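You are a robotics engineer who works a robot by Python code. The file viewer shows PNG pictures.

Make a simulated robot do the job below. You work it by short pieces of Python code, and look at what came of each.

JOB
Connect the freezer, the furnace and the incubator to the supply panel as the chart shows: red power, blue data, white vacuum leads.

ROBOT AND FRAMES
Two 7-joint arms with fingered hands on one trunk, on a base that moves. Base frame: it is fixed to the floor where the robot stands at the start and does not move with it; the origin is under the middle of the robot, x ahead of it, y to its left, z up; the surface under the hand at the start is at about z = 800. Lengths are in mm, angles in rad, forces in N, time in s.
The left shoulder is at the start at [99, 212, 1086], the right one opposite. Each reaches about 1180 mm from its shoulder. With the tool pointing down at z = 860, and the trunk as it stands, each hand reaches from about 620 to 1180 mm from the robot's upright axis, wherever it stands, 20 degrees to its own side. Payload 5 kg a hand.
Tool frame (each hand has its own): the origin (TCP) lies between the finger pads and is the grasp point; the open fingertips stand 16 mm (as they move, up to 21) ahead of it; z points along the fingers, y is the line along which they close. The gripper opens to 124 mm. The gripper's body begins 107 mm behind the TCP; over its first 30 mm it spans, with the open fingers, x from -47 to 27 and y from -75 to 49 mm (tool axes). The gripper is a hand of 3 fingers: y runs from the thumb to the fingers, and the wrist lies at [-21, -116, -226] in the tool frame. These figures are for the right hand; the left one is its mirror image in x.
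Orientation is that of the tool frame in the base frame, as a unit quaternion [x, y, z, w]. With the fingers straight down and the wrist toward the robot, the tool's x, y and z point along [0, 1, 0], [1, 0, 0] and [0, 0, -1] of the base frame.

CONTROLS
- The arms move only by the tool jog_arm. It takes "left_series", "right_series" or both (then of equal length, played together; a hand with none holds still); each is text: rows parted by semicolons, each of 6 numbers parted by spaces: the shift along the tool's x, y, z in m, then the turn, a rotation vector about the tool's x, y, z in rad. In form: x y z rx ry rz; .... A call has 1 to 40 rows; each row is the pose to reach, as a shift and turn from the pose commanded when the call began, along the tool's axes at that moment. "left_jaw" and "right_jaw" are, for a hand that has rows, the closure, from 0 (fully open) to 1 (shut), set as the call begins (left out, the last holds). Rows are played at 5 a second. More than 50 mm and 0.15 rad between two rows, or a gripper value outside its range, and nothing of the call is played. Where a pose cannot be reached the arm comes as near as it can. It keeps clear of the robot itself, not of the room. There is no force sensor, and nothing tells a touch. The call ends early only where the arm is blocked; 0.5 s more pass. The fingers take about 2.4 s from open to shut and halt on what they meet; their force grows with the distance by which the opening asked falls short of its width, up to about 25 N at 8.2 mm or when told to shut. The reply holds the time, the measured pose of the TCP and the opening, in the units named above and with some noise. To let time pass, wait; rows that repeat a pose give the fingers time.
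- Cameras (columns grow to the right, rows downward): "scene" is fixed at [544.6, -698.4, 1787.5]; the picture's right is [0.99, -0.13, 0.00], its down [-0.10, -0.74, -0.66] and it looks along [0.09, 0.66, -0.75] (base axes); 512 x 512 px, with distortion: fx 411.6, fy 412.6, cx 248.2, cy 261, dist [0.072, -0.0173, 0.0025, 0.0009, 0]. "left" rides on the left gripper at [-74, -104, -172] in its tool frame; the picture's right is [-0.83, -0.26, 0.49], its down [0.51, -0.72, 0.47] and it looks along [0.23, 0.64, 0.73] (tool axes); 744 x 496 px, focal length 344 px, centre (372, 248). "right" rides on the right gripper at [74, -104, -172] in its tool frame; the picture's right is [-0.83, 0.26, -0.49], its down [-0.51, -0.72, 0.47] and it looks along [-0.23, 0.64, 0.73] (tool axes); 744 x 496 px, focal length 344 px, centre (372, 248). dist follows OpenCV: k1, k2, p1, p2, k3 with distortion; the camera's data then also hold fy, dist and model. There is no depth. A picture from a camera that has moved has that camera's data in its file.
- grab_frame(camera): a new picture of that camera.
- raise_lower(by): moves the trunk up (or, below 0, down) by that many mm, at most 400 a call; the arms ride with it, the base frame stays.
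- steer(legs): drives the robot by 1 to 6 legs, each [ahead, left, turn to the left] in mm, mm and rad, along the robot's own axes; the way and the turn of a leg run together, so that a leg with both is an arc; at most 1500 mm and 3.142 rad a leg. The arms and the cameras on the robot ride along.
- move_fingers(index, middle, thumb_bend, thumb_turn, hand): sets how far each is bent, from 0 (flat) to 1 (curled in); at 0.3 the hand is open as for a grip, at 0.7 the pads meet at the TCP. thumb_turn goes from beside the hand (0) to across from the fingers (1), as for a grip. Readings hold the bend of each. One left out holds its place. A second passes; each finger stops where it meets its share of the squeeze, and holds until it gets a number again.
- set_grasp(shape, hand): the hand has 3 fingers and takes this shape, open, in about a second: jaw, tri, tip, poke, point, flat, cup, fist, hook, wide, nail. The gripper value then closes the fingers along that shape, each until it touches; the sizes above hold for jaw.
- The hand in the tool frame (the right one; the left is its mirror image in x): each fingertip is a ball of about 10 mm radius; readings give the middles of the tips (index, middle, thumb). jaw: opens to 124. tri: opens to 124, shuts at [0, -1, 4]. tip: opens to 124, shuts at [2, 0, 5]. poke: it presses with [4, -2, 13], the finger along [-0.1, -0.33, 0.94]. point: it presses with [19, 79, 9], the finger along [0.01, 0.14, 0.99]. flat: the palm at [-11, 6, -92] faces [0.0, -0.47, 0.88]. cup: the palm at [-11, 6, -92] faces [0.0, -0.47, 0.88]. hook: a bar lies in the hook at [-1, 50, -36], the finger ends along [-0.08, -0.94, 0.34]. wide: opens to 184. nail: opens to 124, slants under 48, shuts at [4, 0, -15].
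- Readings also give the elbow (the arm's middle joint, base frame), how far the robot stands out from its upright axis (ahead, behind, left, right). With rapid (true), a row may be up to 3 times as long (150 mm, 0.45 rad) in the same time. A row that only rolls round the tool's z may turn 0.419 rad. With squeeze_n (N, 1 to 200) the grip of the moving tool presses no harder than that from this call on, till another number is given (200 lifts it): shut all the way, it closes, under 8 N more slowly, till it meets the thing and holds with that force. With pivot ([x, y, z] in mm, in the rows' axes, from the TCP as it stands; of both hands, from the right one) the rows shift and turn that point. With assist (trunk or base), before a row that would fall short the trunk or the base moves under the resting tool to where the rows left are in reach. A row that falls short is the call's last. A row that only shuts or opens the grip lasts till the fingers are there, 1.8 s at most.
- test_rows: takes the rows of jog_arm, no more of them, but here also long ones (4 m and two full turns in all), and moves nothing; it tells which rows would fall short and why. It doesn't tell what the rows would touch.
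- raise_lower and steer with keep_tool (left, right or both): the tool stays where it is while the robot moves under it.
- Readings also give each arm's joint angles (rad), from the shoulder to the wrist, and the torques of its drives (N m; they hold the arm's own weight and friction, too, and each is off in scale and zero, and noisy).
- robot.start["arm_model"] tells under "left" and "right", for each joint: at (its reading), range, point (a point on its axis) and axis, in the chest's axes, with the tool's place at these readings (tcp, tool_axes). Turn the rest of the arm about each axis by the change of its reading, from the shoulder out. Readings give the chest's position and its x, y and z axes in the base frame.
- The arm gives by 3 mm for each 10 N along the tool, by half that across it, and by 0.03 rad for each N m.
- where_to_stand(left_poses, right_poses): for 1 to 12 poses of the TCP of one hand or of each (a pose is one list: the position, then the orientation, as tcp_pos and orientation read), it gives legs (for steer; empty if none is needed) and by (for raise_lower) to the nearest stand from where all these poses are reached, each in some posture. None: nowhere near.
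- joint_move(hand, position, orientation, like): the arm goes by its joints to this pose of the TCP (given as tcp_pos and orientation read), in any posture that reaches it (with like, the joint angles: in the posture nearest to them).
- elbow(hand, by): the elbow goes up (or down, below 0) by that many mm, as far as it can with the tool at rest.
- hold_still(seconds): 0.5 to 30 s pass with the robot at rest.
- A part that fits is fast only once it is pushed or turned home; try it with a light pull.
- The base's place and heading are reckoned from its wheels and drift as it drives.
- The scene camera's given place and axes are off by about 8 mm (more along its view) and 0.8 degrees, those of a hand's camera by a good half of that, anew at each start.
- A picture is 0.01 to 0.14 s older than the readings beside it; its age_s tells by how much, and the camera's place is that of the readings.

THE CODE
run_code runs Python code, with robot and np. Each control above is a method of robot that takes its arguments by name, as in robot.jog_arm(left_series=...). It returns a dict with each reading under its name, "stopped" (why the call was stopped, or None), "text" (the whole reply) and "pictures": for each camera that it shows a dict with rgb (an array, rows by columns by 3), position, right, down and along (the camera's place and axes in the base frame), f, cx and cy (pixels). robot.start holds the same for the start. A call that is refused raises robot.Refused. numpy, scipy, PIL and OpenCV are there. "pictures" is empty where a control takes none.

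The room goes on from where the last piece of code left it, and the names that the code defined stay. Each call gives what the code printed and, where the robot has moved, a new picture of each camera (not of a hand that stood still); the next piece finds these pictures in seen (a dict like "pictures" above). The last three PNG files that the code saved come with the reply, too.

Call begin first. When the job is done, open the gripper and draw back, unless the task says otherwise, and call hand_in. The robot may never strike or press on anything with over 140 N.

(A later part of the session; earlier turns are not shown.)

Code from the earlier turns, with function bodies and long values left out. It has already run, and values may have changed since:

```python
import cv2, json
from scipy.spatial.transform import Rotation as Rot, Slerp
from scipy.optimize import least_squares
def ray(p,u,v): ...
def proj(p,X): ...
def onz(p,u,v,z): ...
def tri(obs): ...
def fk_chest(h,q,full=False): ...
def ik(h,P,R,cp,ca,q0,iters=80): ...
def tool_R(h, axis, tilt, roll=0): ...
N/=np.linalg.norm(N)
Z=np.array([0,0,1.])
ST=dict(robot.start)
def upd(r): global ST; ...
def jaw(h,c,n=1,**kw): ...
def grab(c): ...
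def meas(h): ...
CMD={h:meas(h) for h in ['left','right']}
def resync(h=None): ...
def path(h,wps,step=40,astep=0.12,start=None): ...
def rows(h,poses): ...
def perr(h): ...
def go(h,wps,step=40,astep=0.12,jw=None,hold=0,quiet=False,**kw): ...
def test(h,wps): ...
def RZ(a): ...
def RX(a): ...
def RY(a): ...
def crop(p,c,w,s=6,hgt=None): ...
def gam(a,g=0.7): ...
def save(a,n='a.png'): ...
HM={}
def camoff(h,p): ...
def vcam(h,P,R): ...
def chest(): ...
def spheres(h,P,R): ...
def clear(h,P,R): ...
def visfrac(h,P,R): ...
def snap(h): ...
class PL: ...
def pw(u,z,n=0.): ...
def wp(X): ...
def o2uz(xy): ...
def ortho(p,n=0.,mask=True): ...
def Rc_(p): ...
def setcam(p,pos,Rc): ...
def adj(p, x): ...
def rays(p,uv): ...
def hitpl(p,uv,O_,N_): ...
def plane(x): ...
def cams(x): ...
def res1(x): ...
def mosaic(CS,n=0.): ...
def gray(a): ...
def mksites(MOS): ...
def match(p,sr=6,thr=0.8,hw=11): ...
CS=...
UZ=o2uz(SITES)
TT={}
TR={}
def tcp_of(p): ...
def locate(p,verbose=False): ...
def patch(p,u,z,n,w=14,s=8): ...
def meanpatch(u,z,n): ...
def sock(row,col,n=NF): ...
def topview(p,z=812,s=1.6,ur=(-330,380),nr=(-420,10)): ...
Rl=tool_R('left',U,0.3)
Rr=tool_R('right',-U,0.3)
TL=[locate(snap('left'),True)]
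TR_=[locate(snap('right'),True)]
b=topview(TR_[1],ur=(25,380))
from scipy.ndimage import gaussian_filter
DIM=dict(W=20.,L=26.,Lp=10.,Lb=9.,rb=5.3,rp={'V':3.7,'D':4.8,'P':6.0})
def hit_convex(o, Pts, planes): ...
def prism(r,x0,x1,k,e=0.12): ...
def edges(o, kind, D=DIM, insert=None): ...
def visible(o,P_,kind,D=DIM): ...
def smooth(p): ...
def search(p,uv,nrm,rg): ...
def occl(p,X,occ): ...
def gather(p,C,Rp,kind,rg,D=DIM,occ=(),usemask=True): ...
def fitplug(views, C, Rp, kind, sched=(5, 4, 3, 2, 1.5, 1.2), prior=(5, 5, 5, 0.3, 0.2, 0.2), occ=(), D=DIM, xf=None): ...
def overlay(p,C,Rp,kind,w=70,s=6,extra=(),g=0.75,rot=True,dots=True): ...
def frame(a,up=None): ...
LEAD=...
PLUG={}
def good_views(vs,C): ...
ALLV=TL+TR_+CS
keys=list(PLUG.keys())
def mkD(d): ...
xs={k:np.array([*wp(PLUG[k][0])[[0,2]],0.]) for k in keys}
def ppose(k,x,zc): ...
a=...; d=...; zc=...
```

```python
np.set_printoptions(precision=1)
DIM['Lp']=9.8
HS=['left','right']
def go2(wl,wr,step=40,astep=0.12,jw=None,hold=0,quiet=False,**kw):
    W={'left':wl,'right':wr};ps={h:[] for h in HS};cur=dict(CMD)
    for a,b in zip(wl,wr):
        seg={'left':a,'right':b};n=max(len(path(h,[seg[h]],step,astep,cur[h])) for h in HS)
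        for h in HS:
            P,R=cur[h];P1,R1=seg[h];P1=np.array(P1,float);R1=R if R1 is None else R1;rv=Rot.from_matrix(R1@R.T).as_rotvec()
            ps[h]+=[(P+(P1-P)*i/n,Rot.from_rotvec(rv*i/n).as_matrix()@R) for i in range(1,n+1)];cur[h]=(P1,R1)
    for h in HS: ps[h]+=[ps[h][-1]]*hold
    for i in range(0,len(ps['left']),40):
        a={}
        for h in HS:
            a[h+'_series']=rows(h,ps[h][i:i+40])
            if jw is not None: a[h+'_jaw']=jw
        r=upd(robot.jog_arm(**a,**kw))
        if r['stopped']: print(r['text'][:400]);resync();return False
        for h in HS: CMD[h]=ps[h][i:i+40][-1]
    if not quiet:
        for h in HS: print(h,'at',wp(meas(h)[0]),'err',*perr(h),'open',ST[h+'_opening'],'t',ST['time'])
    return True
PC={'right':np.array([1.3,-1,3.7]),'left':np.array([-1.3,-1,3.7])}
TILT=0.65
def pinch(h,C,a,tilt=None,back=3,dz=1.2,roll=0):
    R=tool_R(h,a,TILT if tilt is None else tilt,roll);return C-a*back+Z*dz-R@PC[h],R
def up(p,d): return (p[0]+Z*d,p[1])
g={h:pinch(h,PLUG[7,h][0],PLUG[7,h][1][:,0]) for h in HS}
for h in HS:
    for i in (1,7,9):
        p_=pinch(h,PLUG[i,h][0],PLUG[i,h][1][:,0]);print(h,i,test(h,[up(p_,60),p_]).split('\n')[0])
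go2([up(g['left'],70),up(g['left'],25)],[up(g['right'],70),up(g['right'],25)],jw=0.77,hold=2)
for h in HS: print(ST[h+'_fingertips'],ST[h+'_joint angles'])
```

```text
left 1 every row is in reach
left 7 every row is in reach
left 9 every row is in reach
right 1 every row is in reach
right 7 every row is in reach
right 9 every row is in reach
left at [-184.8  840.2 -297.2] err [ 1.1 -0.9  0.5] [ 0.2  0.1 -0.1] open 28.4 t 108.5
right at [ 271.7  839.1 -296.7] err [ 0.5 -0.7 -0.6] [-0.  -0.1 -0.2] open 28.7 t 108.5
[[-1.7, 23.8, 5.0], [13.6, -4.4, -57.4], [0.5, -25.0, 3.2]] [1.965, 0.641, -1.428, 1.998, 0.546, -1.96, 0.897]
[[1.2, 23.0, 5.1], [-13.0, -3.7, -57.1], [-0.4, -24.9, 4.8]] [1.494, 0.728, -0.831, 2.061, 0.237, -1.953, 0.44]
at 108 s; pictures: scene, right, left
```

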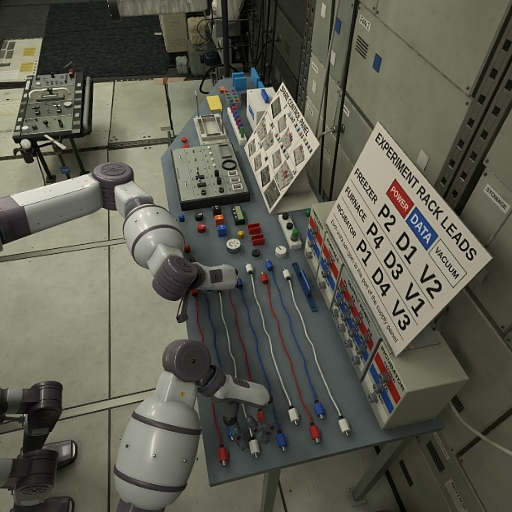

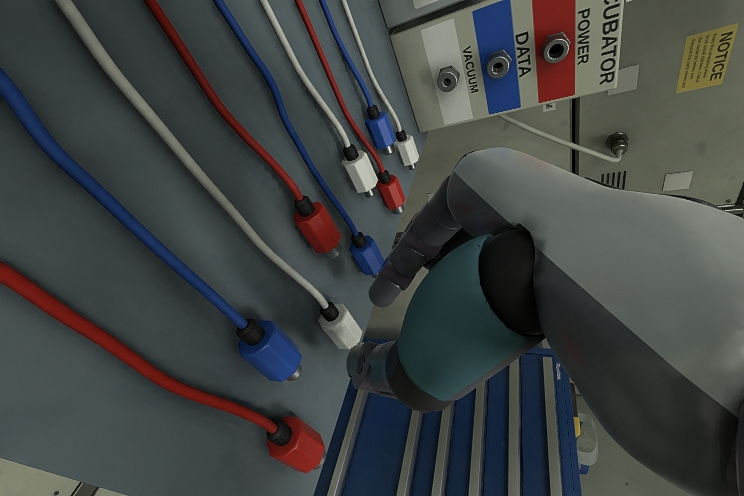

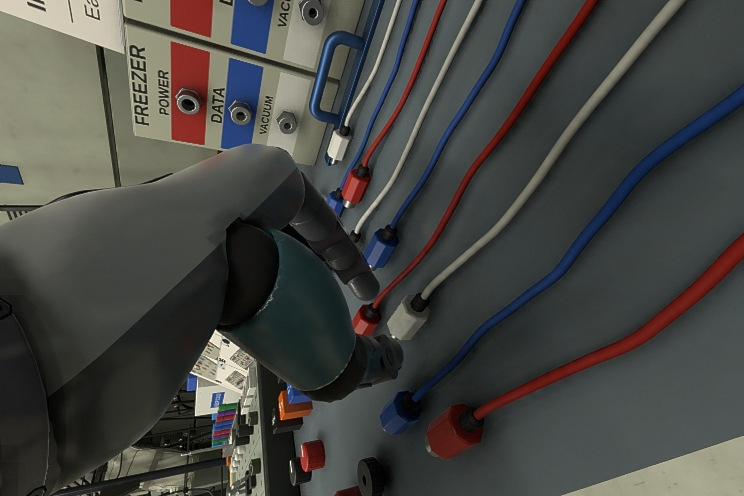

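```python
def look(h,v=False):
    p=locate(snap(h),v);p['tips']=np.array(ST[h+'_fingertips']);return p
def true_pose(p):
    P,R=tcp_of(p)
    if p['n']<15:  # no panel in view: mean of the two readings
        P=(P+p['meas'][0])/2
    return P,R
def circ(p,c,r,k=24):
    v=c-p['position'];v/=np.linalg.norm(v);F=frame(v);a=np.linspace(0,2*np.pi,k,endpoint=False);return c+r*(np.outer(np.cos(a),F[:,1])+np.outer(np.sin(a),F[:,2]))
def tipcircles(p,P,R,tips): return [circ(p,P+R@np.array(tips[i]),10) for i in (0,2)]
def corr(h,p,tgt):
    P,R=true_pose(p);return CMD[h][0]+(tgt[0]-P),tgt[1]@R.T@CMD[h][1]
go2([up(g['left'],10)],[up(g['right'],10)],step=8,hold=1,quiet=True)
V={h:look(h,True) for h in HS}
for h in HS: print(h,true_pose(V[h])[0]-CMD[h][0])
c={h:corr(h,V[h],up(g[h],0.5)) for h in HS}
go2([c['left']],[c['right']],step=4,hold=1)
V={h:look(h,True) for h in HS}
for h in HS: print(h,true_pose(V[h])[0]-g[h][0],V[h]['tips'])
save(np.hstack([overlay(V[h],*PLUG[7,h][:2],'V',100,7,tipcircles(V[h],*true_pose(V[h]),V[h]['tips'])) for h in HS]))
```

```text
locate left 62 0.04 [-0.7  0.4 -0.9 -0.6 -0.6 -0.5]
locate right 48 0.04 [ 0.2 -1.   0.9  0.4 -0.4 -0.5]
left [-0.3  0.2  0.6]
right [0.  1.2 0.6]
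left at [-186.3  816.  -299.7] err [-1.9  0.4  1.3] [-0.1 -0.2 -0. ] open 29.7 t 110.6
right at [ 272.   817.1 -298.2] err [-0.9  0.1  2.5] [-0.1 -0.1 -0.1] open 28.9 t 110.6
locate left 64 0.04 [-0.4 -0.1 -0.5 -0.9 -0.   1.5]
locate right 48 0.04 [-0.  -0.9 -0.4  0.8 -0.3 -0.1]
left [0.1 0.3 1.4] [[ -1.7  23.8   5. ]
 [ 13.6  -4.4 -57.4]
 [  0.5 -25.    3.2]]
right [-0.4 -0.1  1.5] [[  0.6  24.5   5. ]
 [-13.   -3.7 -57.1]
 [ -0.4 -24.9   4.8]]
at 111 s; pictures: scene, right, left, a.png
```

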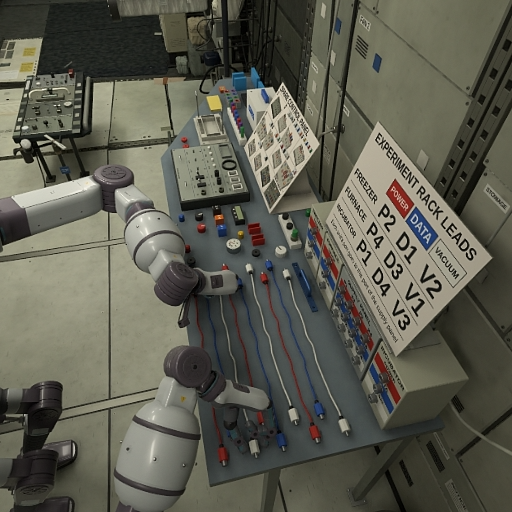

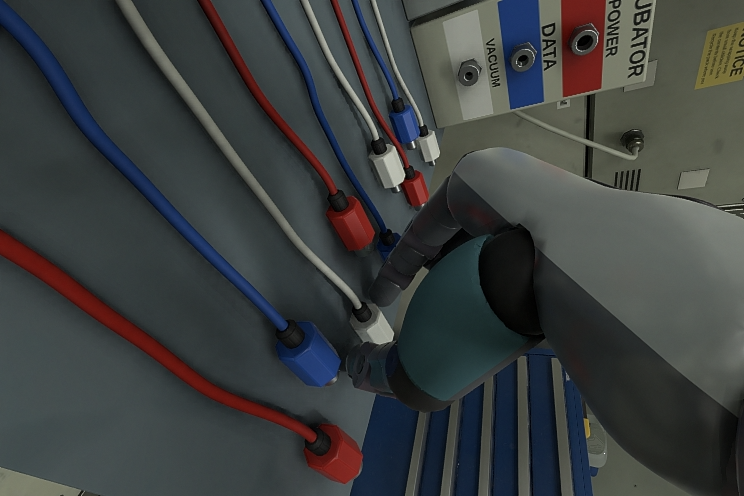

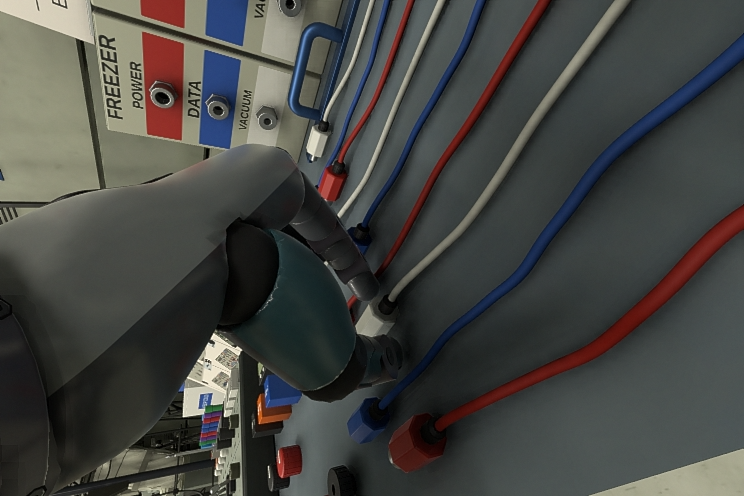

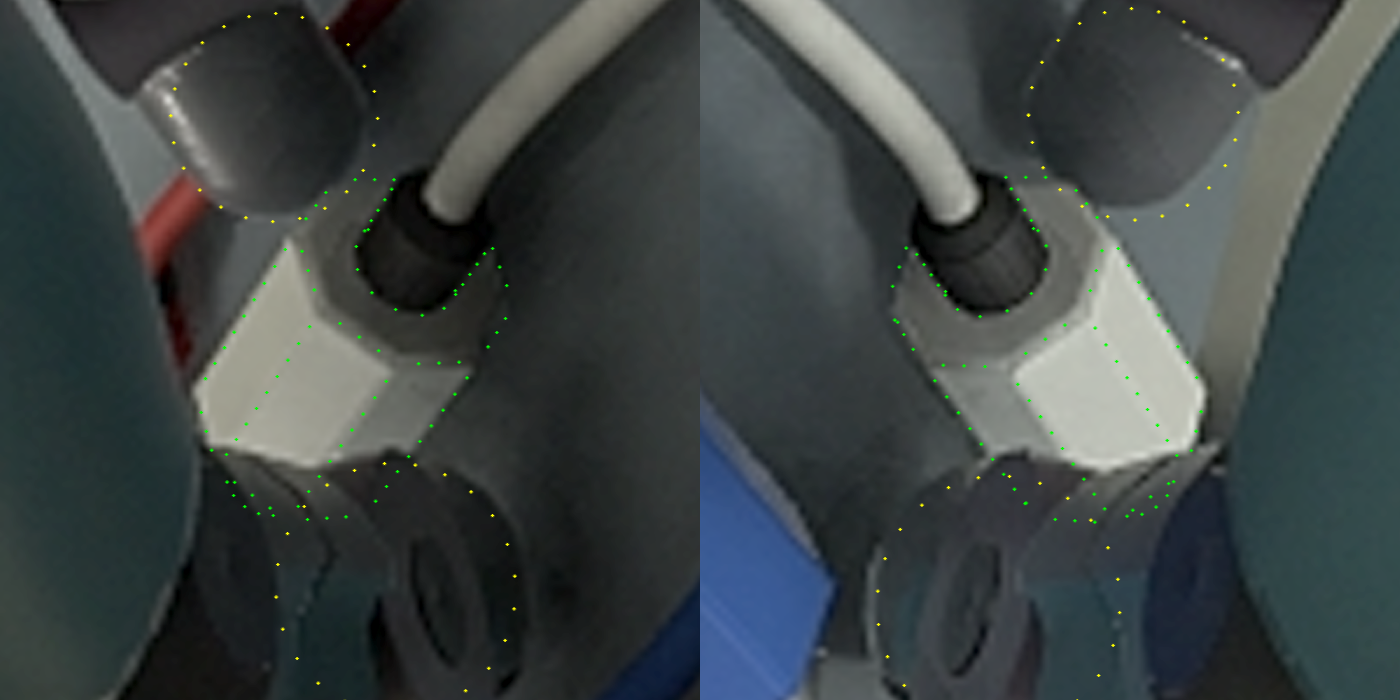

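```python
go2([up(CMD['left'],-1.2)],[up(CMD['right'],-1.2)],hold=1,quiet=True)
V={h:look(h) for h in HS}
for h in HS: print(h,true_pose(V[h])[0]-g[h][0],V[h]['tips'].tolist())
go2([CMD['left']],[CMD['right']],jw=1.0,hold=6)
V={h:look(h) for h in HS}
for h in HS: print(h,true_pose(V[h])[0]-g[h][0],V[h]['tips'].tolist(),ST[h+'_bend'])
save(np.hstack([overlay(V[h],*PLUG[7,h][:2],'V',100,7,tipcircles(V[h],*true_pose(V[h]),V[h]['tips'])) for h in HS]))
```

```text
left [ 0.5 -0.   1.7] [[-1.7, 23.8, 5.0], [13.6, -4.4, -57.4], [0.3, -23.9, 3.4]]
right [-1.4  0.1  1.7] [[0.6, 24.5, 5.0], [-13.0, -3.7, -57.1], [-0.1, -24.9, 2.4]]
left at [-185.2  817.2 -297. ] err [ 0.9 -0.4  3.7] [-0.  -0.6 -0.1] open 5.1 t 114.6
right at [ 268.3  817.2 -298.2] err [-1.3  3.8  3.8] [ 0.1 -0.4 -0.1] open 7.9 t 114.6
left [ 1.4 -0.9  2.9] [[-2.9, 13.0, 7.0], [13.1, -3.6, -69.8], [-0.2, -18.5, 3.0]] [0.64, 1.0, 0.65, 1.0]
right [-1.3  3.   2.7] [[7.0, 10.2, 4.4], [-12.8, -2.6, -71.0], [-12.4, -10.7, -0.2]] [0.7, 1.0, 0.67, 1.0]
at 116 s; pictures: scene, right, left, a.png
```

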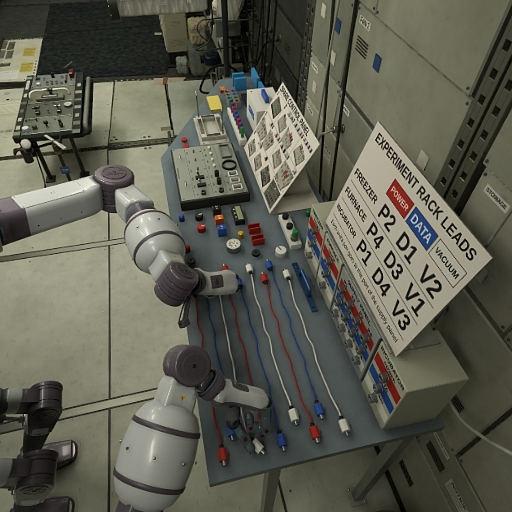

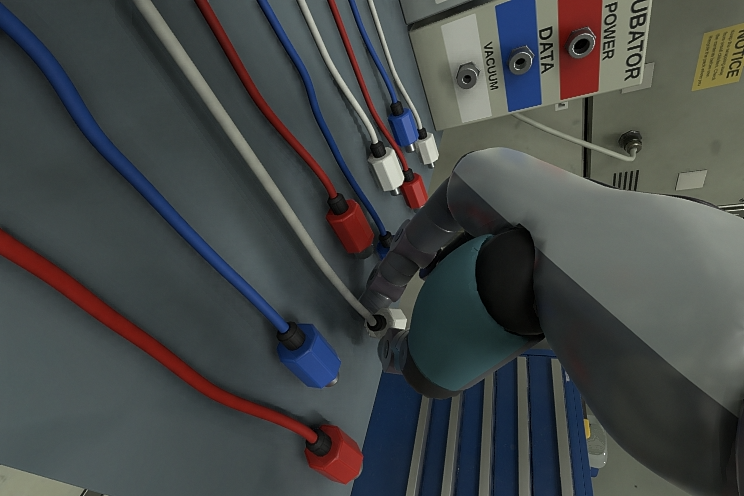

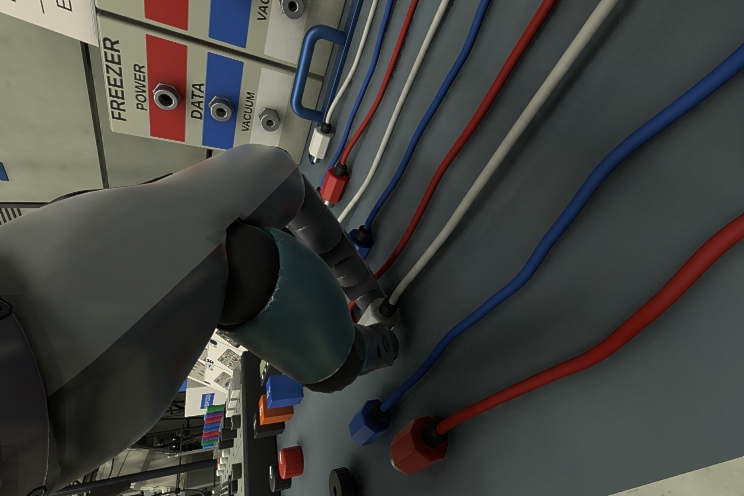

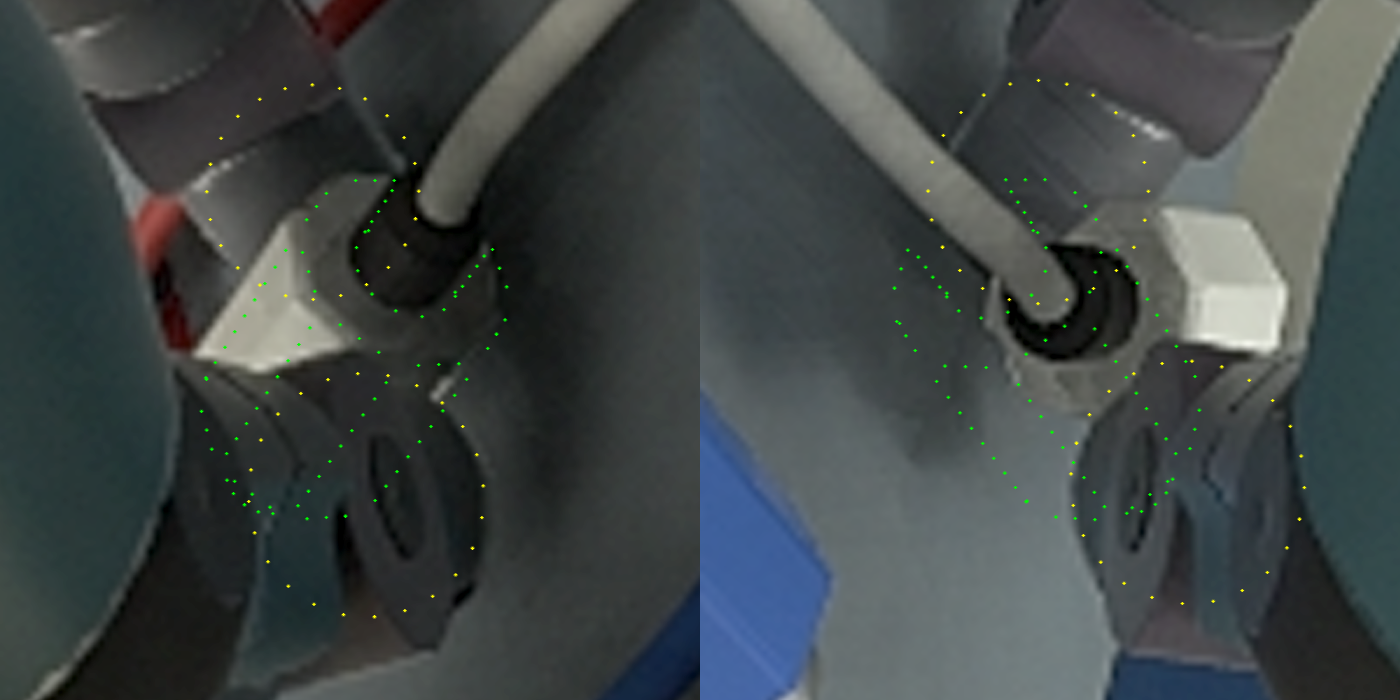

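```python
go2([up(CMD['left'],1.5)],[up(CMD['right'],1.5)],jw=1.0,hold=4,squeeze_n=8)
for h in HS: print(ST[h+'_fingertips'],ST[h+'_bend'])
V={h:look(h) for h in HS}
a=np.hstack([overlay(V[h],*PLUG[7,h][:2],'V',100,5,tipcircles(V[h],*true_pose(V[h]),V[h]['tips'])) for h in HS])
go2([CMD['left']],[CMD['right']],jw=0.76,hold=4)
for h in HS: print(ST[h+'_fingertips'],ST[h+'_bend'])
V={h:look(h) for h in HS}
save(np.vstack([a,np.hstack([overlay(V[h],*PLUG[7,h][:2],'V',100,5,tipcircles(V[h],*true_pose(V[h]),V[h]['tips'])) for h in HS])]))
```

```text
left at [-186.2  817.1 -297.7] err [0.1 0.5 2.1] [ 0.1 -0.3  0.1] open 5.6 t 120.7
right at [ 269.8  817.7 -298.4] err [-1.3  2.3  2.8] [ 0.1 -0.  -0.2] open 8.8 t 120.7
[[-2.9, 13.0, 7.0], [13.4, -2.7, -71.5], [-0.8, -21.0, 3.4]] [0.64, 1.0, 0.64, 1.0]
[[3.5, 11.4, 5.4], [-13.0, -2.7, -71.7], [-9.8, -16.9, 1.7]] [0.69, 1.0, 0.66, 1.0]
left at [-186.9  816.4 -297.6] err [0.1 1.2 1.4] [0.1 0.1 0.1] open 26.9 t 123.2
right at [ 272.1  815.6 -297.9] err [-0.6  0.   0.7] [ 0.   0.  -0.3] open 30.9 t 123.2
[[-2.1, 23.7, 4.3], [12.0, -4.2, -66.0], [-0.1, -15.3, 1.3]] [0.61, 0.98, 0.64, 1.0]
[[2.2, 24.4, 4.7], [-13.6, -3.9, -57.7], [0.2, -26.7, 2.6]] [0.6, 0.93, 0.6, 1.0]
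at 123 s; pictures: scene, right, left, a.png
```

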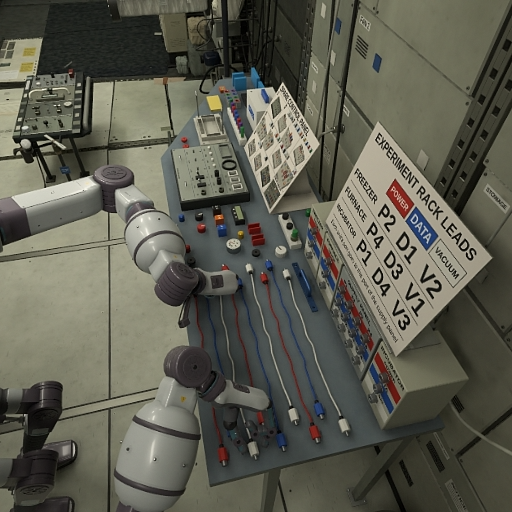

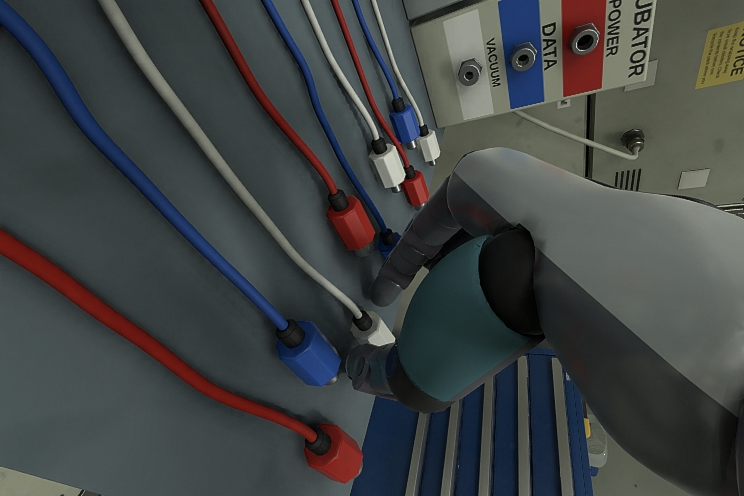

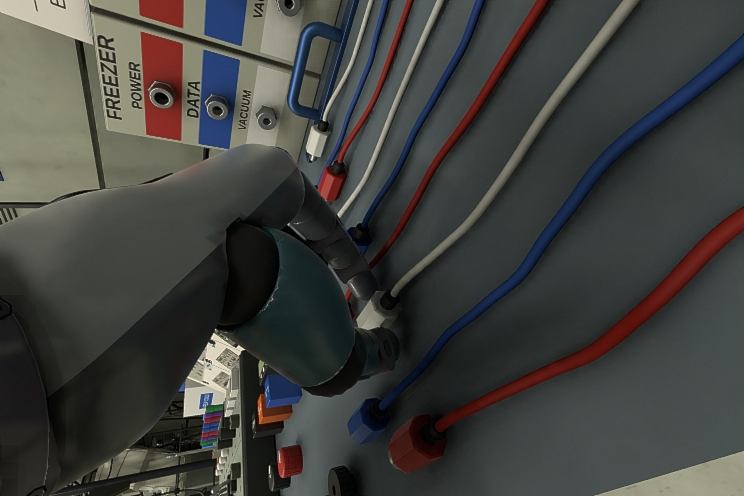

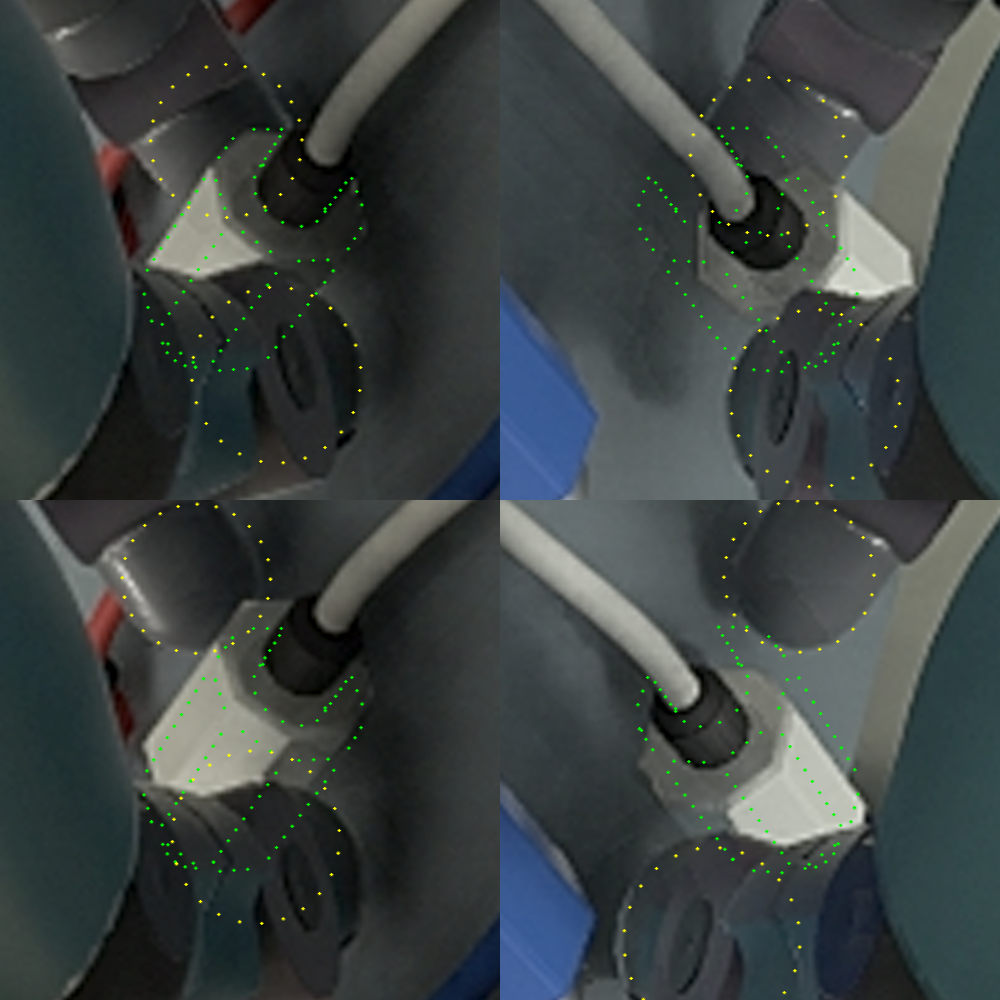

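```python
go2([CMD['left']],[CMD['right']],jw=0.76,hold=3,quiet=True)
go2([up(CMD['left'],30)],[up(CMD['right'],30)],step=15,hold=1,quiet=True)
def refit_flat(vs,C,Rp,kind):
    C=C.copy();C[2]=PLUG0[1,'left'][0][2];a=Rp[:,0].copy();a[2]=0
    return fitplug(vs,C,frame(a),kind,sched=(9,7,5,3,2,1.5,1.2),prior=(6,6,0.15,.02,.01,.3))
PLUG0=dict(PLUG)
V={h:look(h) for h in HS};ims=[]
for h in HS:
    C,Rp,info=refit_flat([V[h]],*PLUG[7,h][:2],'V');print(h,wp(C),np.degrees(Rot.from_matrix(PLUG0[7,h][1].T@Rp).as_rotvec()),info['n'],info['of'],info['rms'])
    PLUG[7,h]=(C,Rp,[V[h]]);ims.append(overlay(V[h],C,Rp,'V',80,4))
save(np.hstack(ims))
go2([(pw(-120,930,-250),tool_R('left',N,0.65))],[(pw(100,930,-250),tool_R('right',RZ(0.5)@N,0.65))],hold=1)
p=look('left');P,R=meas('right')
c=proj(p,P-R[:,2]*20);print(c)
save(gam(crop(p,c,140,6)),'b.png')
```

```text
left [-186.5  809.5 -296.5] [-0.6  0.3 -3.7] 44 92 0.17
right [ 278.5  809.5 -300.7] [ 0.7 -0.1  3.6] 40 70 0.15
left at [-121.4  928.5 -249. ] err [ 0.9  1.5 -1.5] [-0.3 -0.2  0.5] open 30.0 t 130.1
right at [  99.3  930.2 -249.4] err [0.5 0.7 0.2] [ 0.3  0.  -0.1] open 29.1 t 130.1
[300.2 115.4]
at 130 s; pictures: scene, right, left, a.png, b.png
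```

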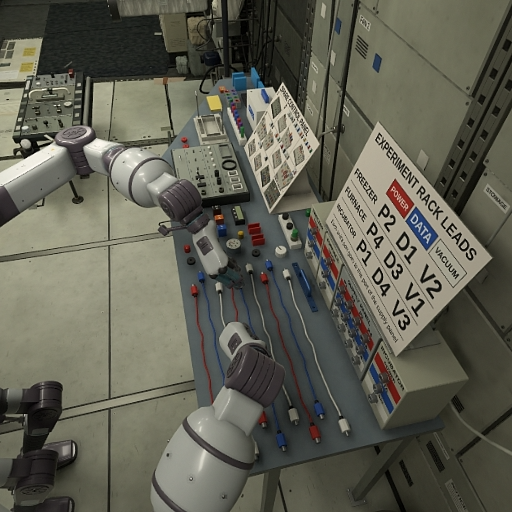

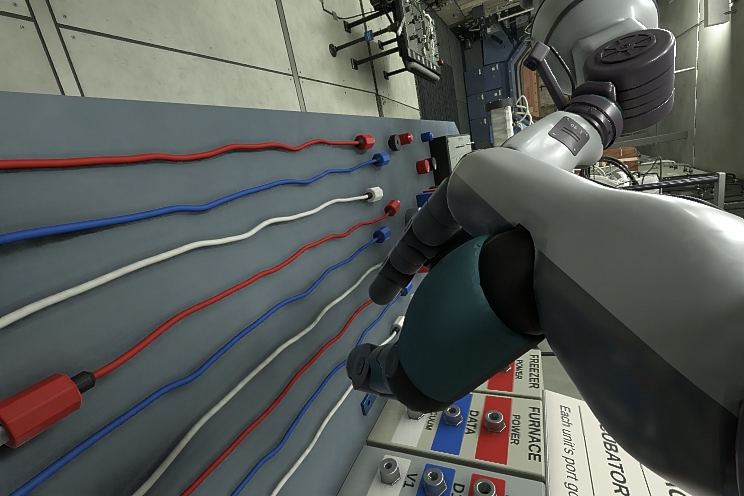

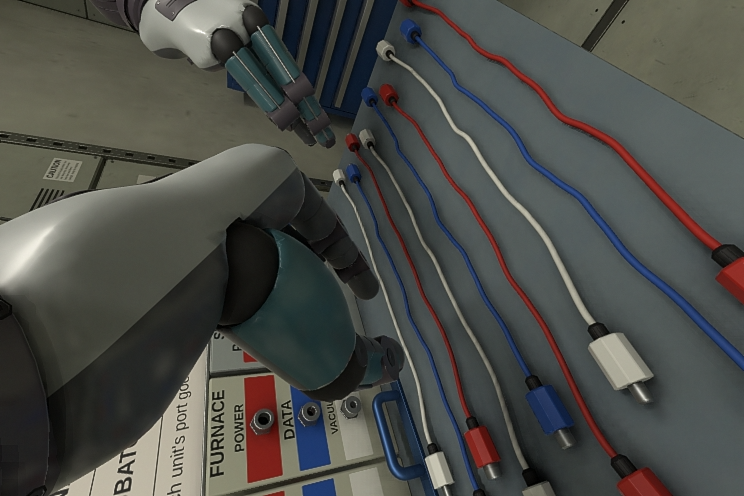

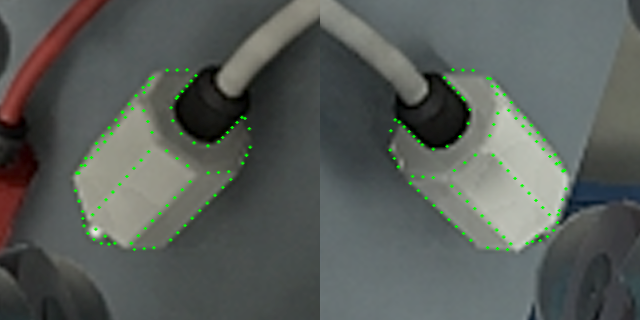

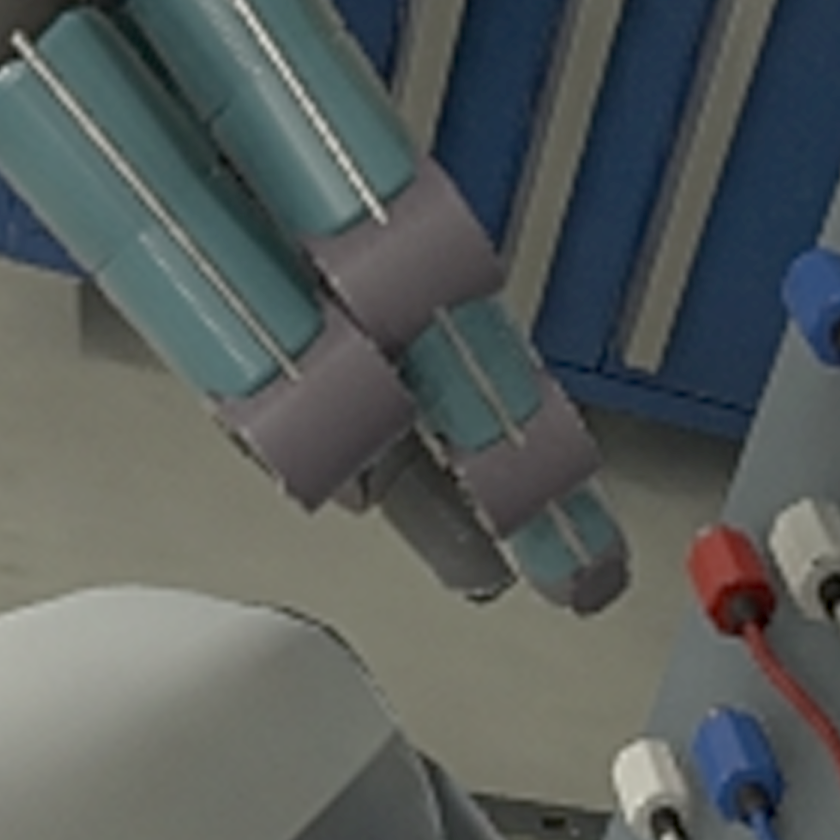

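```python
def tips(h): return np.array(ST[h+'_fingertips'])[[0,2]].tolist()
def descend(g,hs=HS):
    go2([up(g['left'],9)],[up(g['right'],9)],step=12,hold=1,quiet=True)
    V={h:look(h) for h in HS}
    c={h:corr(h,V[h],up(g[h],0.3)) for h in HS}
    go2([c['left']],[c['right']],step=4,hold=1,quiet=True)
    V={h:look(h) for h in HS}
    for h in HS: print(h,'n',V[h]['n'],'off',true_pose(V[h])[0]-g[h][0],tips(h))
    return V
g={h:pinch(h,PLUG[7,h][0],PLUG[7,h][1][:,0],back=2,dz=2.0) for h in HS}
go2([up(g['left'],80),up(g['left'],30)],[up(g['right'],80),up(g['right'],30)],jw=0.77,quiet=True)
V=descend(g)
go2([CMD['left']],[CMD['right']],jw=1.0,hold=6,squeeze_n=8)
for h in HS: print(h,tips(h))
V={h:look(h) for h in HS}
a=np.hstack([overlay(V[h],*PLUG[7,h][:2],'V',80,5) for h in HS])
go2([(CMD['left'][0]+Z*30-PL.U*6,None)],[(CMD['right'][0]+Z*30+PL.U*6,None)],step=8,hold=1)
for h in HS: print(h,tips(h))
V={h:look(h) for h in HS}
HOLD={h:(g[h][1].T@(PLUG[7,h][0]-g[h][0]),g[h][1].T@PLUG[7,h][1]) for h in HS}
def held(h,pose): return pose[0]+pose[1]@HOLD[h][0],pose[1]@HOLD[h][1]
save(np.vstack([a,np.hstack([overlay(V[h],*held(h,tcp_of(V[h])),'V',80,5) for h in HS])]))
```

```text
left n 64 off [ 0.2 -0.2  1.1] [[-1.3, 24.0, 5.3], [0.4, -25.1, 3.7]]
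right n 54 off [ 1.2 -0.7  1.6] [[1.7, 23.7, 4.9], [0.2, -26.7, 2.6]]
left at [-183.5  816.8 -295.3] err [0.5 1.5 0.8] [-0.1 -0.1  0.2] open 13.9 t 139.3
right at [ 276.7  818.  -298.6] err [0.1 0.7 3.1] [-0.1 -0.4  0. ] open 12.9 t 139.3
left [[-1.9, 16.7, 6.2], [-0.5, -18.5, 3.1]]
right [[2.4, 16.9, 5.4], [-0.4, -18.6, 2.5]]
left at [-177.5  844.4 -295.2] err [ 0.5  1.5 -1.6] [-0.   0.2  0.2] open 12.4 t 140.7
right at [ 269.6  846.  -297.5] err [1.2 2.  1.1] [-0.   0.2  0.1] open 13.1 t 140.7
left [[-2.1, 15.5, 6.1], [-0.6, -19.1, 4.0]]
right [[2.6, 16.2, 5.6], [-0.3, -20.2, 4.5]]
at 141 s; pictures: scene, right, left, a.png
```

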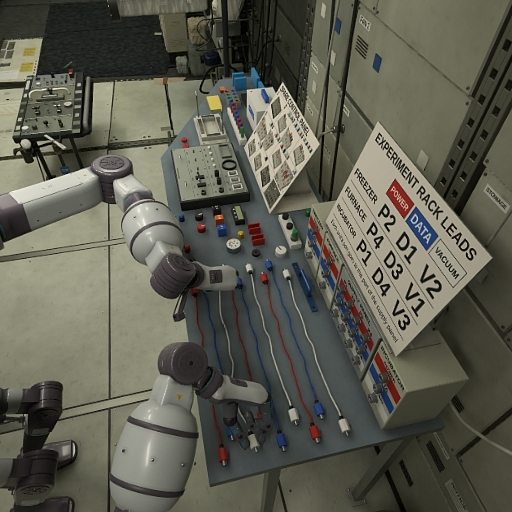

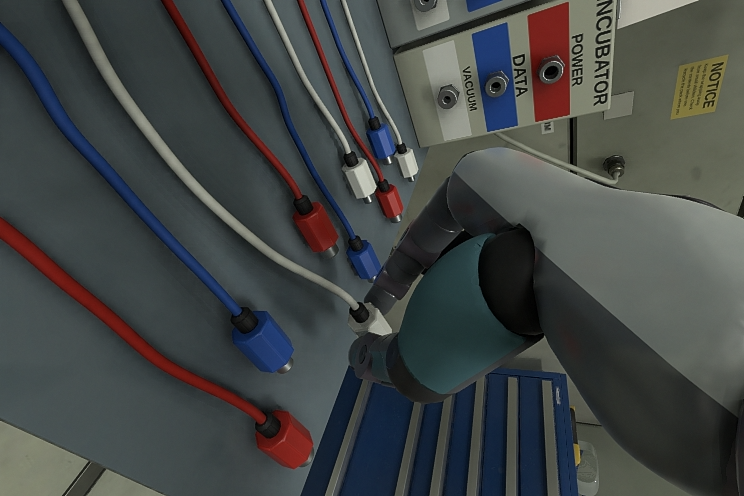

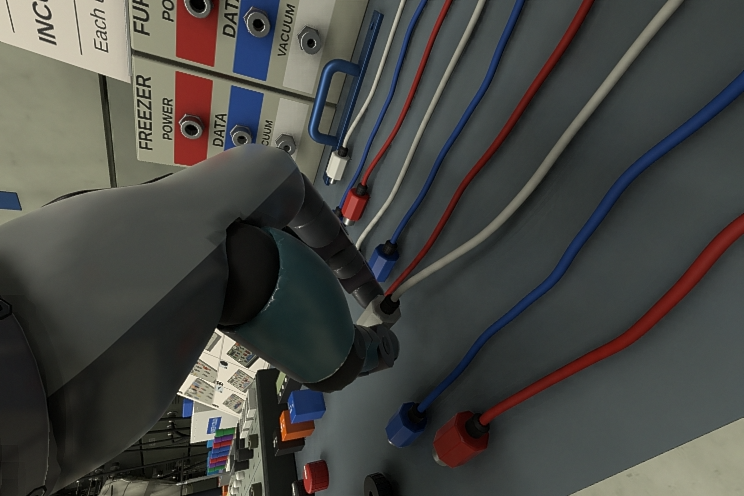

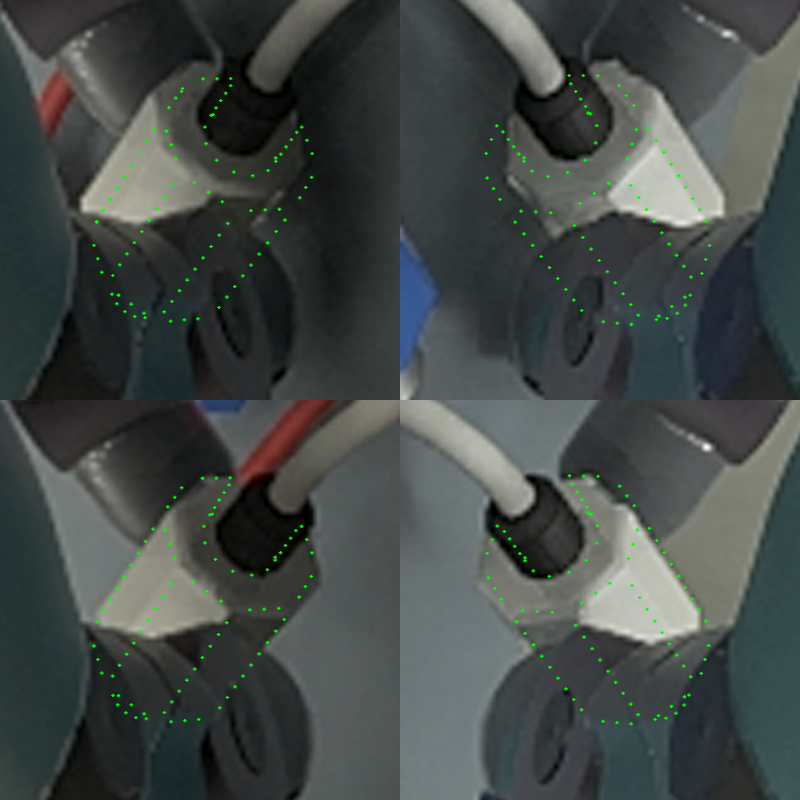

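```python
ims=[]
def planeview(p,n,ur=(-250,-30),zr=(790,880),s=4):
    uu,zz=np.meshgrid(np.arange(ur[0],ur[1],1/s),np.arange(zr[1],zr[0],-1/s))
    uv=proj(p,pw(uu,zz,n).reshape(-1,3)).reshape(*uu.shape,2).astype(np.float32)
    im=gam(cv2.remap(p['rgb'],uv[...,0],uv[...,1],cv2.INTER_CUBIC)).copy()
    for z in range(800,880,10): cv2.line(im,(0,(zr[1]-z)*s),(im.shape[1] if z in(840,) else 20,(zr[1]-z)*s),(255,255,0));cv2.putText(im,str(z),(22,(zr[1]-z)*s+4),0,0.4,(255,255,0))
    for u in range(-240,-30,20): cv2.putText(im,str(u),((u-ur[0])*s-16,im.shape[0]-10),0,0.4,(255,255,0));cv2.line(im,((u-ur[0])*s,im.shape[0]-8),((u-ur[0])*s,im.shape[0]),(255,255,0))
    return im
for p in (TL[0],CS[23],V['left']):
    print(wp(p['position']));ims.append(planeview(p,-54.5))
save(np.vstack(ims))
```

```text
[-169.1 1108.8 -315.3]
[ -66.3 1064.5 -226.9]
[ -20.1  946.4 -411.3]
at 141 s; pictures: a.png
```

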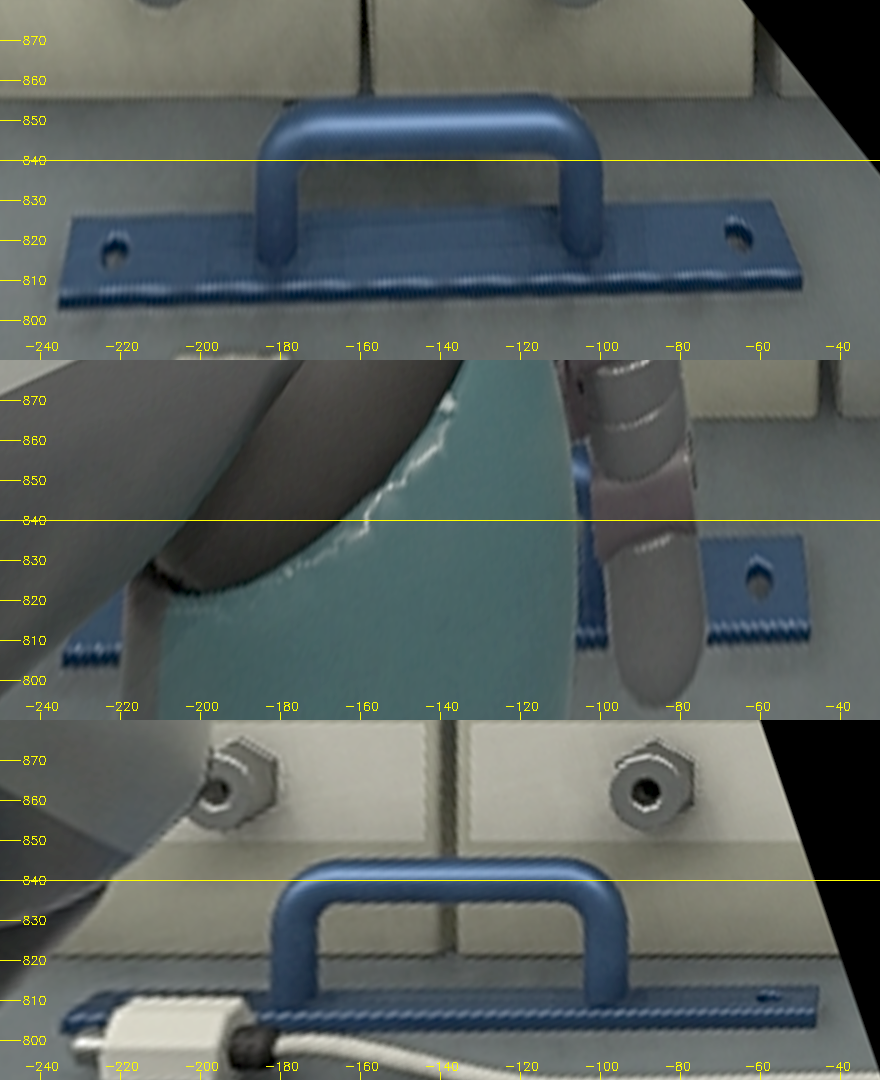

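```python
def chain(pts,k=3):
    out=[]
    for (a,ra),(b,rb) in zip(pts[:-1],pts[1:]):
        for t in np.arange(k)/k: out.append([*(np.array(a)*(1-t)+np.array(b)*t),ra*(1-t)+rb*t])
    out.append([*pts[-1][0],pts[-1][1]]);return out
FING=np.array(chain([((2,18,5),10),((4,31,-14),13),((6,48,-42),15),((10,52,-100),17)])+chain([((0,-20,4),10),((0,-37,-20),14),((3,-52,-60),19),((0,-52,-110),29)])+chain([((-13,-4,-62),10),((-16,8,-38),12),((-19,32,-34),15),((-22,50,-90),17)]))
BODY=np.array([[-10,20,-115,38],[-10,-30,-125,42],[74,-104,-172,28],[-15,-70,-170,45],[-21,-116,-226,62]],float)
def hsph(h,P,R,part=None):
    A=np.vstack([FING,BODY]) if part is None else part
    return P+(A[:,:3]*[1 if h=='right' else -1,1,1])@R.T,A[:,3]
def tcam(h,P,R):
    Rc=R@TR[h];return dict(h=h,position=P+R@TT[h],right=Rc[:,0],down=Rc[:,1],along=Rc[:,2],f=344.4,cx=372.,cy=248.)
DT={h:cv2.distanceTransform(np.pad(HM[h],1),cv2.DIST_L2,3)[1:-1,1:-1] for h in HS}
def other(h): return 'left' if h=='right' else 'right'
def armsph(pts):
    a,b=pts[3],pts[5];return np.array([a+(b-a)*t for t in (0,.25,.5,.7,.85)]),np.array([60,60,65,68,60.])
def gap(A,B): return (np.linalg.norm(A[0][:,None]-B[0][None],axis=2)-A[1][:,None]-B[1][None]).min()
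def envclear(S):
    w=wp(S[0]);return min((w[:,1]-S[1]-850).min(),(-w[:,2]-S[1]-NLIM).min())
NLIM=55
def blocked(o,X,S):
    v=X-o;L_=np.linalg.norm(v);v=v/L_;t=(S[0]-o)@v;d=np.linalg.norm(S[0]-o-t[:,None]*v,axis=1);return ((d<S[1])&(t<L_)&(t>0)).any()
def find_obs(h,pose,C,want,maxd=None,n=4000,seed=0,extra=None,top=12):
    # h holds the plug (centre C) at 'pose'; pick a pose for the other hand whose camera lies in direction 'want' (u,z,n) from the pin
    ho=other(h);sg=1 if ho=='right' else -1;rg=np.random.default_rng(seed);tip=C+PL.N*20;SH=hsph(h,*pose);cands=[]
    q,e,m,pts=ik(h,*pose,*chest(),ST[h+'_joint angles'],40);AH=armsph(pts);SA=(np.vstack([SH[0],AH[0]]),np.r_[SH[1],AH[1]])
    wd=pw(*want)-pw(0,0,0);wd/=np.linalg.norm(wd);XS=pw(*UZ.T)
    for k in range(n):
        R_=RZ(sg*rg.uniform(0.2,2.0))@Rot.from_rotvec(PL.U*rg.uniform(-0.5,0.4)).as_matrix()@tool_R(ho,-sg*PL.U,rg.uniform(0.3,1.25))
        d=wd+rg.normal(0,0.13,3);d/=np.linalg.norm(d);dist=rg.uniform(170,330);o=tip+d*dist;P_=o-R_@TT[ho];c=tcam(ho,P_,R_)
        if (tip-o)@c['along']<0.6*dist: continue
        uv=proj(c,tip)
        if not(0<uv[0]<743 and 0<uv[1]<495) or DT[ho][int(uv[1]),int(uv[0])]<45*250/dist: continue
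        S=hsph(ho,P_,R_)
        if envclear(S)<8 or gap(S,SA)<25: continue
        if maxd and np.linalg.norm(P_-C)>maxd: continue
        nb=sum(blocked(o,X,SH) for X in (tip,C+PL.N*14,C+PL.N*10+Z*9,C+PL.N*14-Z*8))
        us=proj(c,XS);ok=((XS-o)@c['along']>50)&(us[:,0]>10)&(us[:,0]<733)&(us[:,1]>10)&(us[:,1]<485);ok[ok]=DT[ho][us[ok,1].astype(int),us[ok,0].astype(int)]>10
        sc=dist+400*np.arccos(np.clip(d@wd,-1,1))+60*nb+max(0,70-ok.sum())*2+30*Rot.from_matrix(R_.T@tool_R(ho,PL.N,TILT)).magnitude()
        cands.append((sc,P_,R_,dist,d,uv,ok.sum(),nb))
    cands.sort(key=lambda c:c[0])
    for sc,P_,R_,dist,d,uv,ns,nb in cands[:top]:
        q,e,m,pts=ik(ho,P_,R_,*chest(),ST[ho+'_joint angles'],40)
        if e<2 and m>0.2 and gap(armsph(pts),SA)>20 and camfree(ho,P_,R_,pts):
            print('obs',ho,'tcp',wp(P_),'dist',round(dist),'dir',(wp(tip+d)-wp(tip))*10,'uv',uv,'sites',ns,'nb',nb,'marg',round(m,2),'cands',len(cands));return P_,R_
    print('no view',len(cands));return None
def camfree(h,P,R,pts):
    o=P+R@TT[h];a,b=pts[3],pts[5];t=np.clip((o-a)@(b-a)/((b-a)@(b-a)),0,1);return np.linalg.norm(o-a-t*(b-a))>88
def plugpose(h,C,Rp):  # tool pose that puts the held plug at (C,Rp)
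    R=Rp@HOLD[h][1].T;return C-R@HOLD[h][0],R
def sockframe(roll=0): return frame(PL.N,PL.Z)@Rot.from_rotvec([roll,0,0]).as_matrix()
def centre(row,col,gap_): return sock(row,col)-PL.N*(gap_+DIM['Lp']+DIM['L']/2)
Cpre=centre('V','1',6);pre=plugpose('right',Cpre,sockframe())
o1=find_obs('right',pre,Cpre,(-0.75,0.35,-0.55),330)
o2=find_obs('right',pre,Cpre,(-0.5,0.8,-0.3),330)
```

```text
no view 0
no view 0
at 141 s; pictures: none, as the robot has not moved
```

```python
NLIM=25
def obs_cands(h,pose,C,maxd=None,n=12000,seed=0,gp=20):
    ho=other(h);sg=1 if ho=='right' else -1;rg=np.random.default_rng(seed);tip=C+PL.N*20;SH=hsph(h,*pose);cands=[]
    q,e,m,pts=ik(h,*pose,*chest(),ST[h+'_joint angles'],40);AH=armsph(pts);SA=(np.vstack([SH[0],AH[0]]),np.r_[SH[1],AH[1]]);XS=pw(*UZ.T)
    ys,xs_=np.where(DT[ho]>40)
    for k in range(n):
        R_=RZ(sg*rg.uniform(0.0,2.2))@Rot.from_rotvec(PL.U*rg.uniform(-0.7,0.6)).as_matrix()@tool_R(ho,-sg*PL.U,rg.uniform(0.0,1.35))
        j=rg.integers(len(ys));uv=np.array([xs_[j],ys[j]]);dist=rg.uniform(150,380)
        d=-(R_@TR[ho])@np.array([(uv[0]-372)/344.4,(uv[1]-248)/344.4,1]);d/=np.linalg.norm(d)
        o=tip+d*dist;P_=o-R_@TT[ho];S=hsph(ho,P_,R_)
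        if envclear(S)<8 or (maxd and np.linalg.norm(P_-C)>maxd) or gap(S,SA)<gp: continue
        c=tcam(ho,P_,R_);nb=sum(blocked(o,X,SH) for X in (tip,C+PL.N*14,C+PL.N*10+Z*9,C+PL.N*14-Z*8))
        us=proj(c,XS);ok=((XS-o)@c['along']>50)&(us[:,0]>10)&(us[:,0]<733)&(us[:,1]>10)&(us[:,1]<485);ok[ok]=DT[ho][us[ok,1].astype(int),us[ok,0].astype(int)]>10
        cands.append(dict(P=P_,R=R_,dist=dist,d=wp(tip+d)-wp(tip),uv=uv,ns=int(ok.sum()),nb=nb,ang=Rot.from_matrix(R_.T@tool_R(ho,PL.N,TILT)).magnitude()))
    return cands,SA
cs_,SA=obs_cands('right',pre,Cpre,330)
print(len(cs_))
np.set_printoptions(precision=2)
for c in sorted([c for c in cs_ if c['nb']==0],key=lambda c:c['dist']+100*c['ang'])[:25]:
    print(wp(c['P']).round(),round(c['dist']),c['d'],c['uv'],c['ns'],round(c['ang'],2))
```

```text
301
[-135.  989.  -63.] 257 [-0.21  0.33 -0.92] [641  98] 120 1.21
[-155.  991.  -64.] 251 [-0.15  0.43 -0.89] [692  64] 107 1.34
[-106. 1039.  -69.] 253 [ 0.05  0.5  -0.87] [702  46] 145 1.37
[ -49. 1047.  -66.] 301 [-0.21  0.48 -0.85] [693 294] 166 0.9
[-172.  887.  -74.] 279 [-0.35  0.16 -0.92] [504  79] 56 1.14
[ -85. 1022.  -58.] 308 [-0.27  0.5  -0.82] [636 266] 142 0.89
[-113.  972.  -77.] 269 [-0.05  0.38 -0.92] [618 192] 108 1.29
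[-136. 1001.  -76.] 292 [-0.39  0.26 -0.88] [649 146] 152 1.08
[ -28. 1052.  -99.] 337 [-0.38  0.48 -0.79] [654 338] 163 0.66
[-145.  954.  -93.] 252 [-0.01  0.35 -0.94] [660 132] 99 1.53
[-106. 1001.  -78.] 339 [-0.3   0.51 -0.8 ] [526 186] 150 0.69
[-150.  966. -106.] 256 [ 0.02  0.38 -0.92] [675  91] 102 1.56
[-119. 1003.  -85.] 275 [ 0.07  0.54 -0.84] [676 163] 120 1.42
[-146.  954.  -85.] 269 [-0.08  0.43 -0.9 ] [656 180] 93 1.48
[-152.  942.  -78.] 285 [-0.18  0.5  -0.85] [597 156] 78 1.33
[-124. 1038.  -79.] 317 [-0.19  0.52 -0.83] [598  82] 157 1.01
[-116. 1026.  -88.] 286 [ 0.04  0.53 -0.85] [679 119] 137 1.34
[-168.  986.  -99.] 305 [-0.36  0.22 -0.91] [588  52] 129 1.15
[ -94. 1010.  -86.] 310 [-0.04  0.51 -0.86] [602 197] 142 1.1
[-149.  977. -103.] 315 [-0.34  0.22 -0.92] [560 107] 134 1.06
[  -7. 1056.  -95.] 339 [-0.18  0.52 -0.83] [636 449] 145 0.83
[-175.  986. -101.] 280 [-0.15  0.42 -0.89] [699  53] 109 1.42
[ -65. 1026. -121.] 331 [-0.37  0.28 -0.89] [649 324] 181 0.92
[-196.  893.  -82.] 265 [-0.29  0.41 -0.87] [674  98] 70 1.58
[-130.  968. -109.] 269 [ 0.14  0.55 -0.82] [612 106] 93 1.57
at 141 s; pictures: none, as the robot has not moved
```

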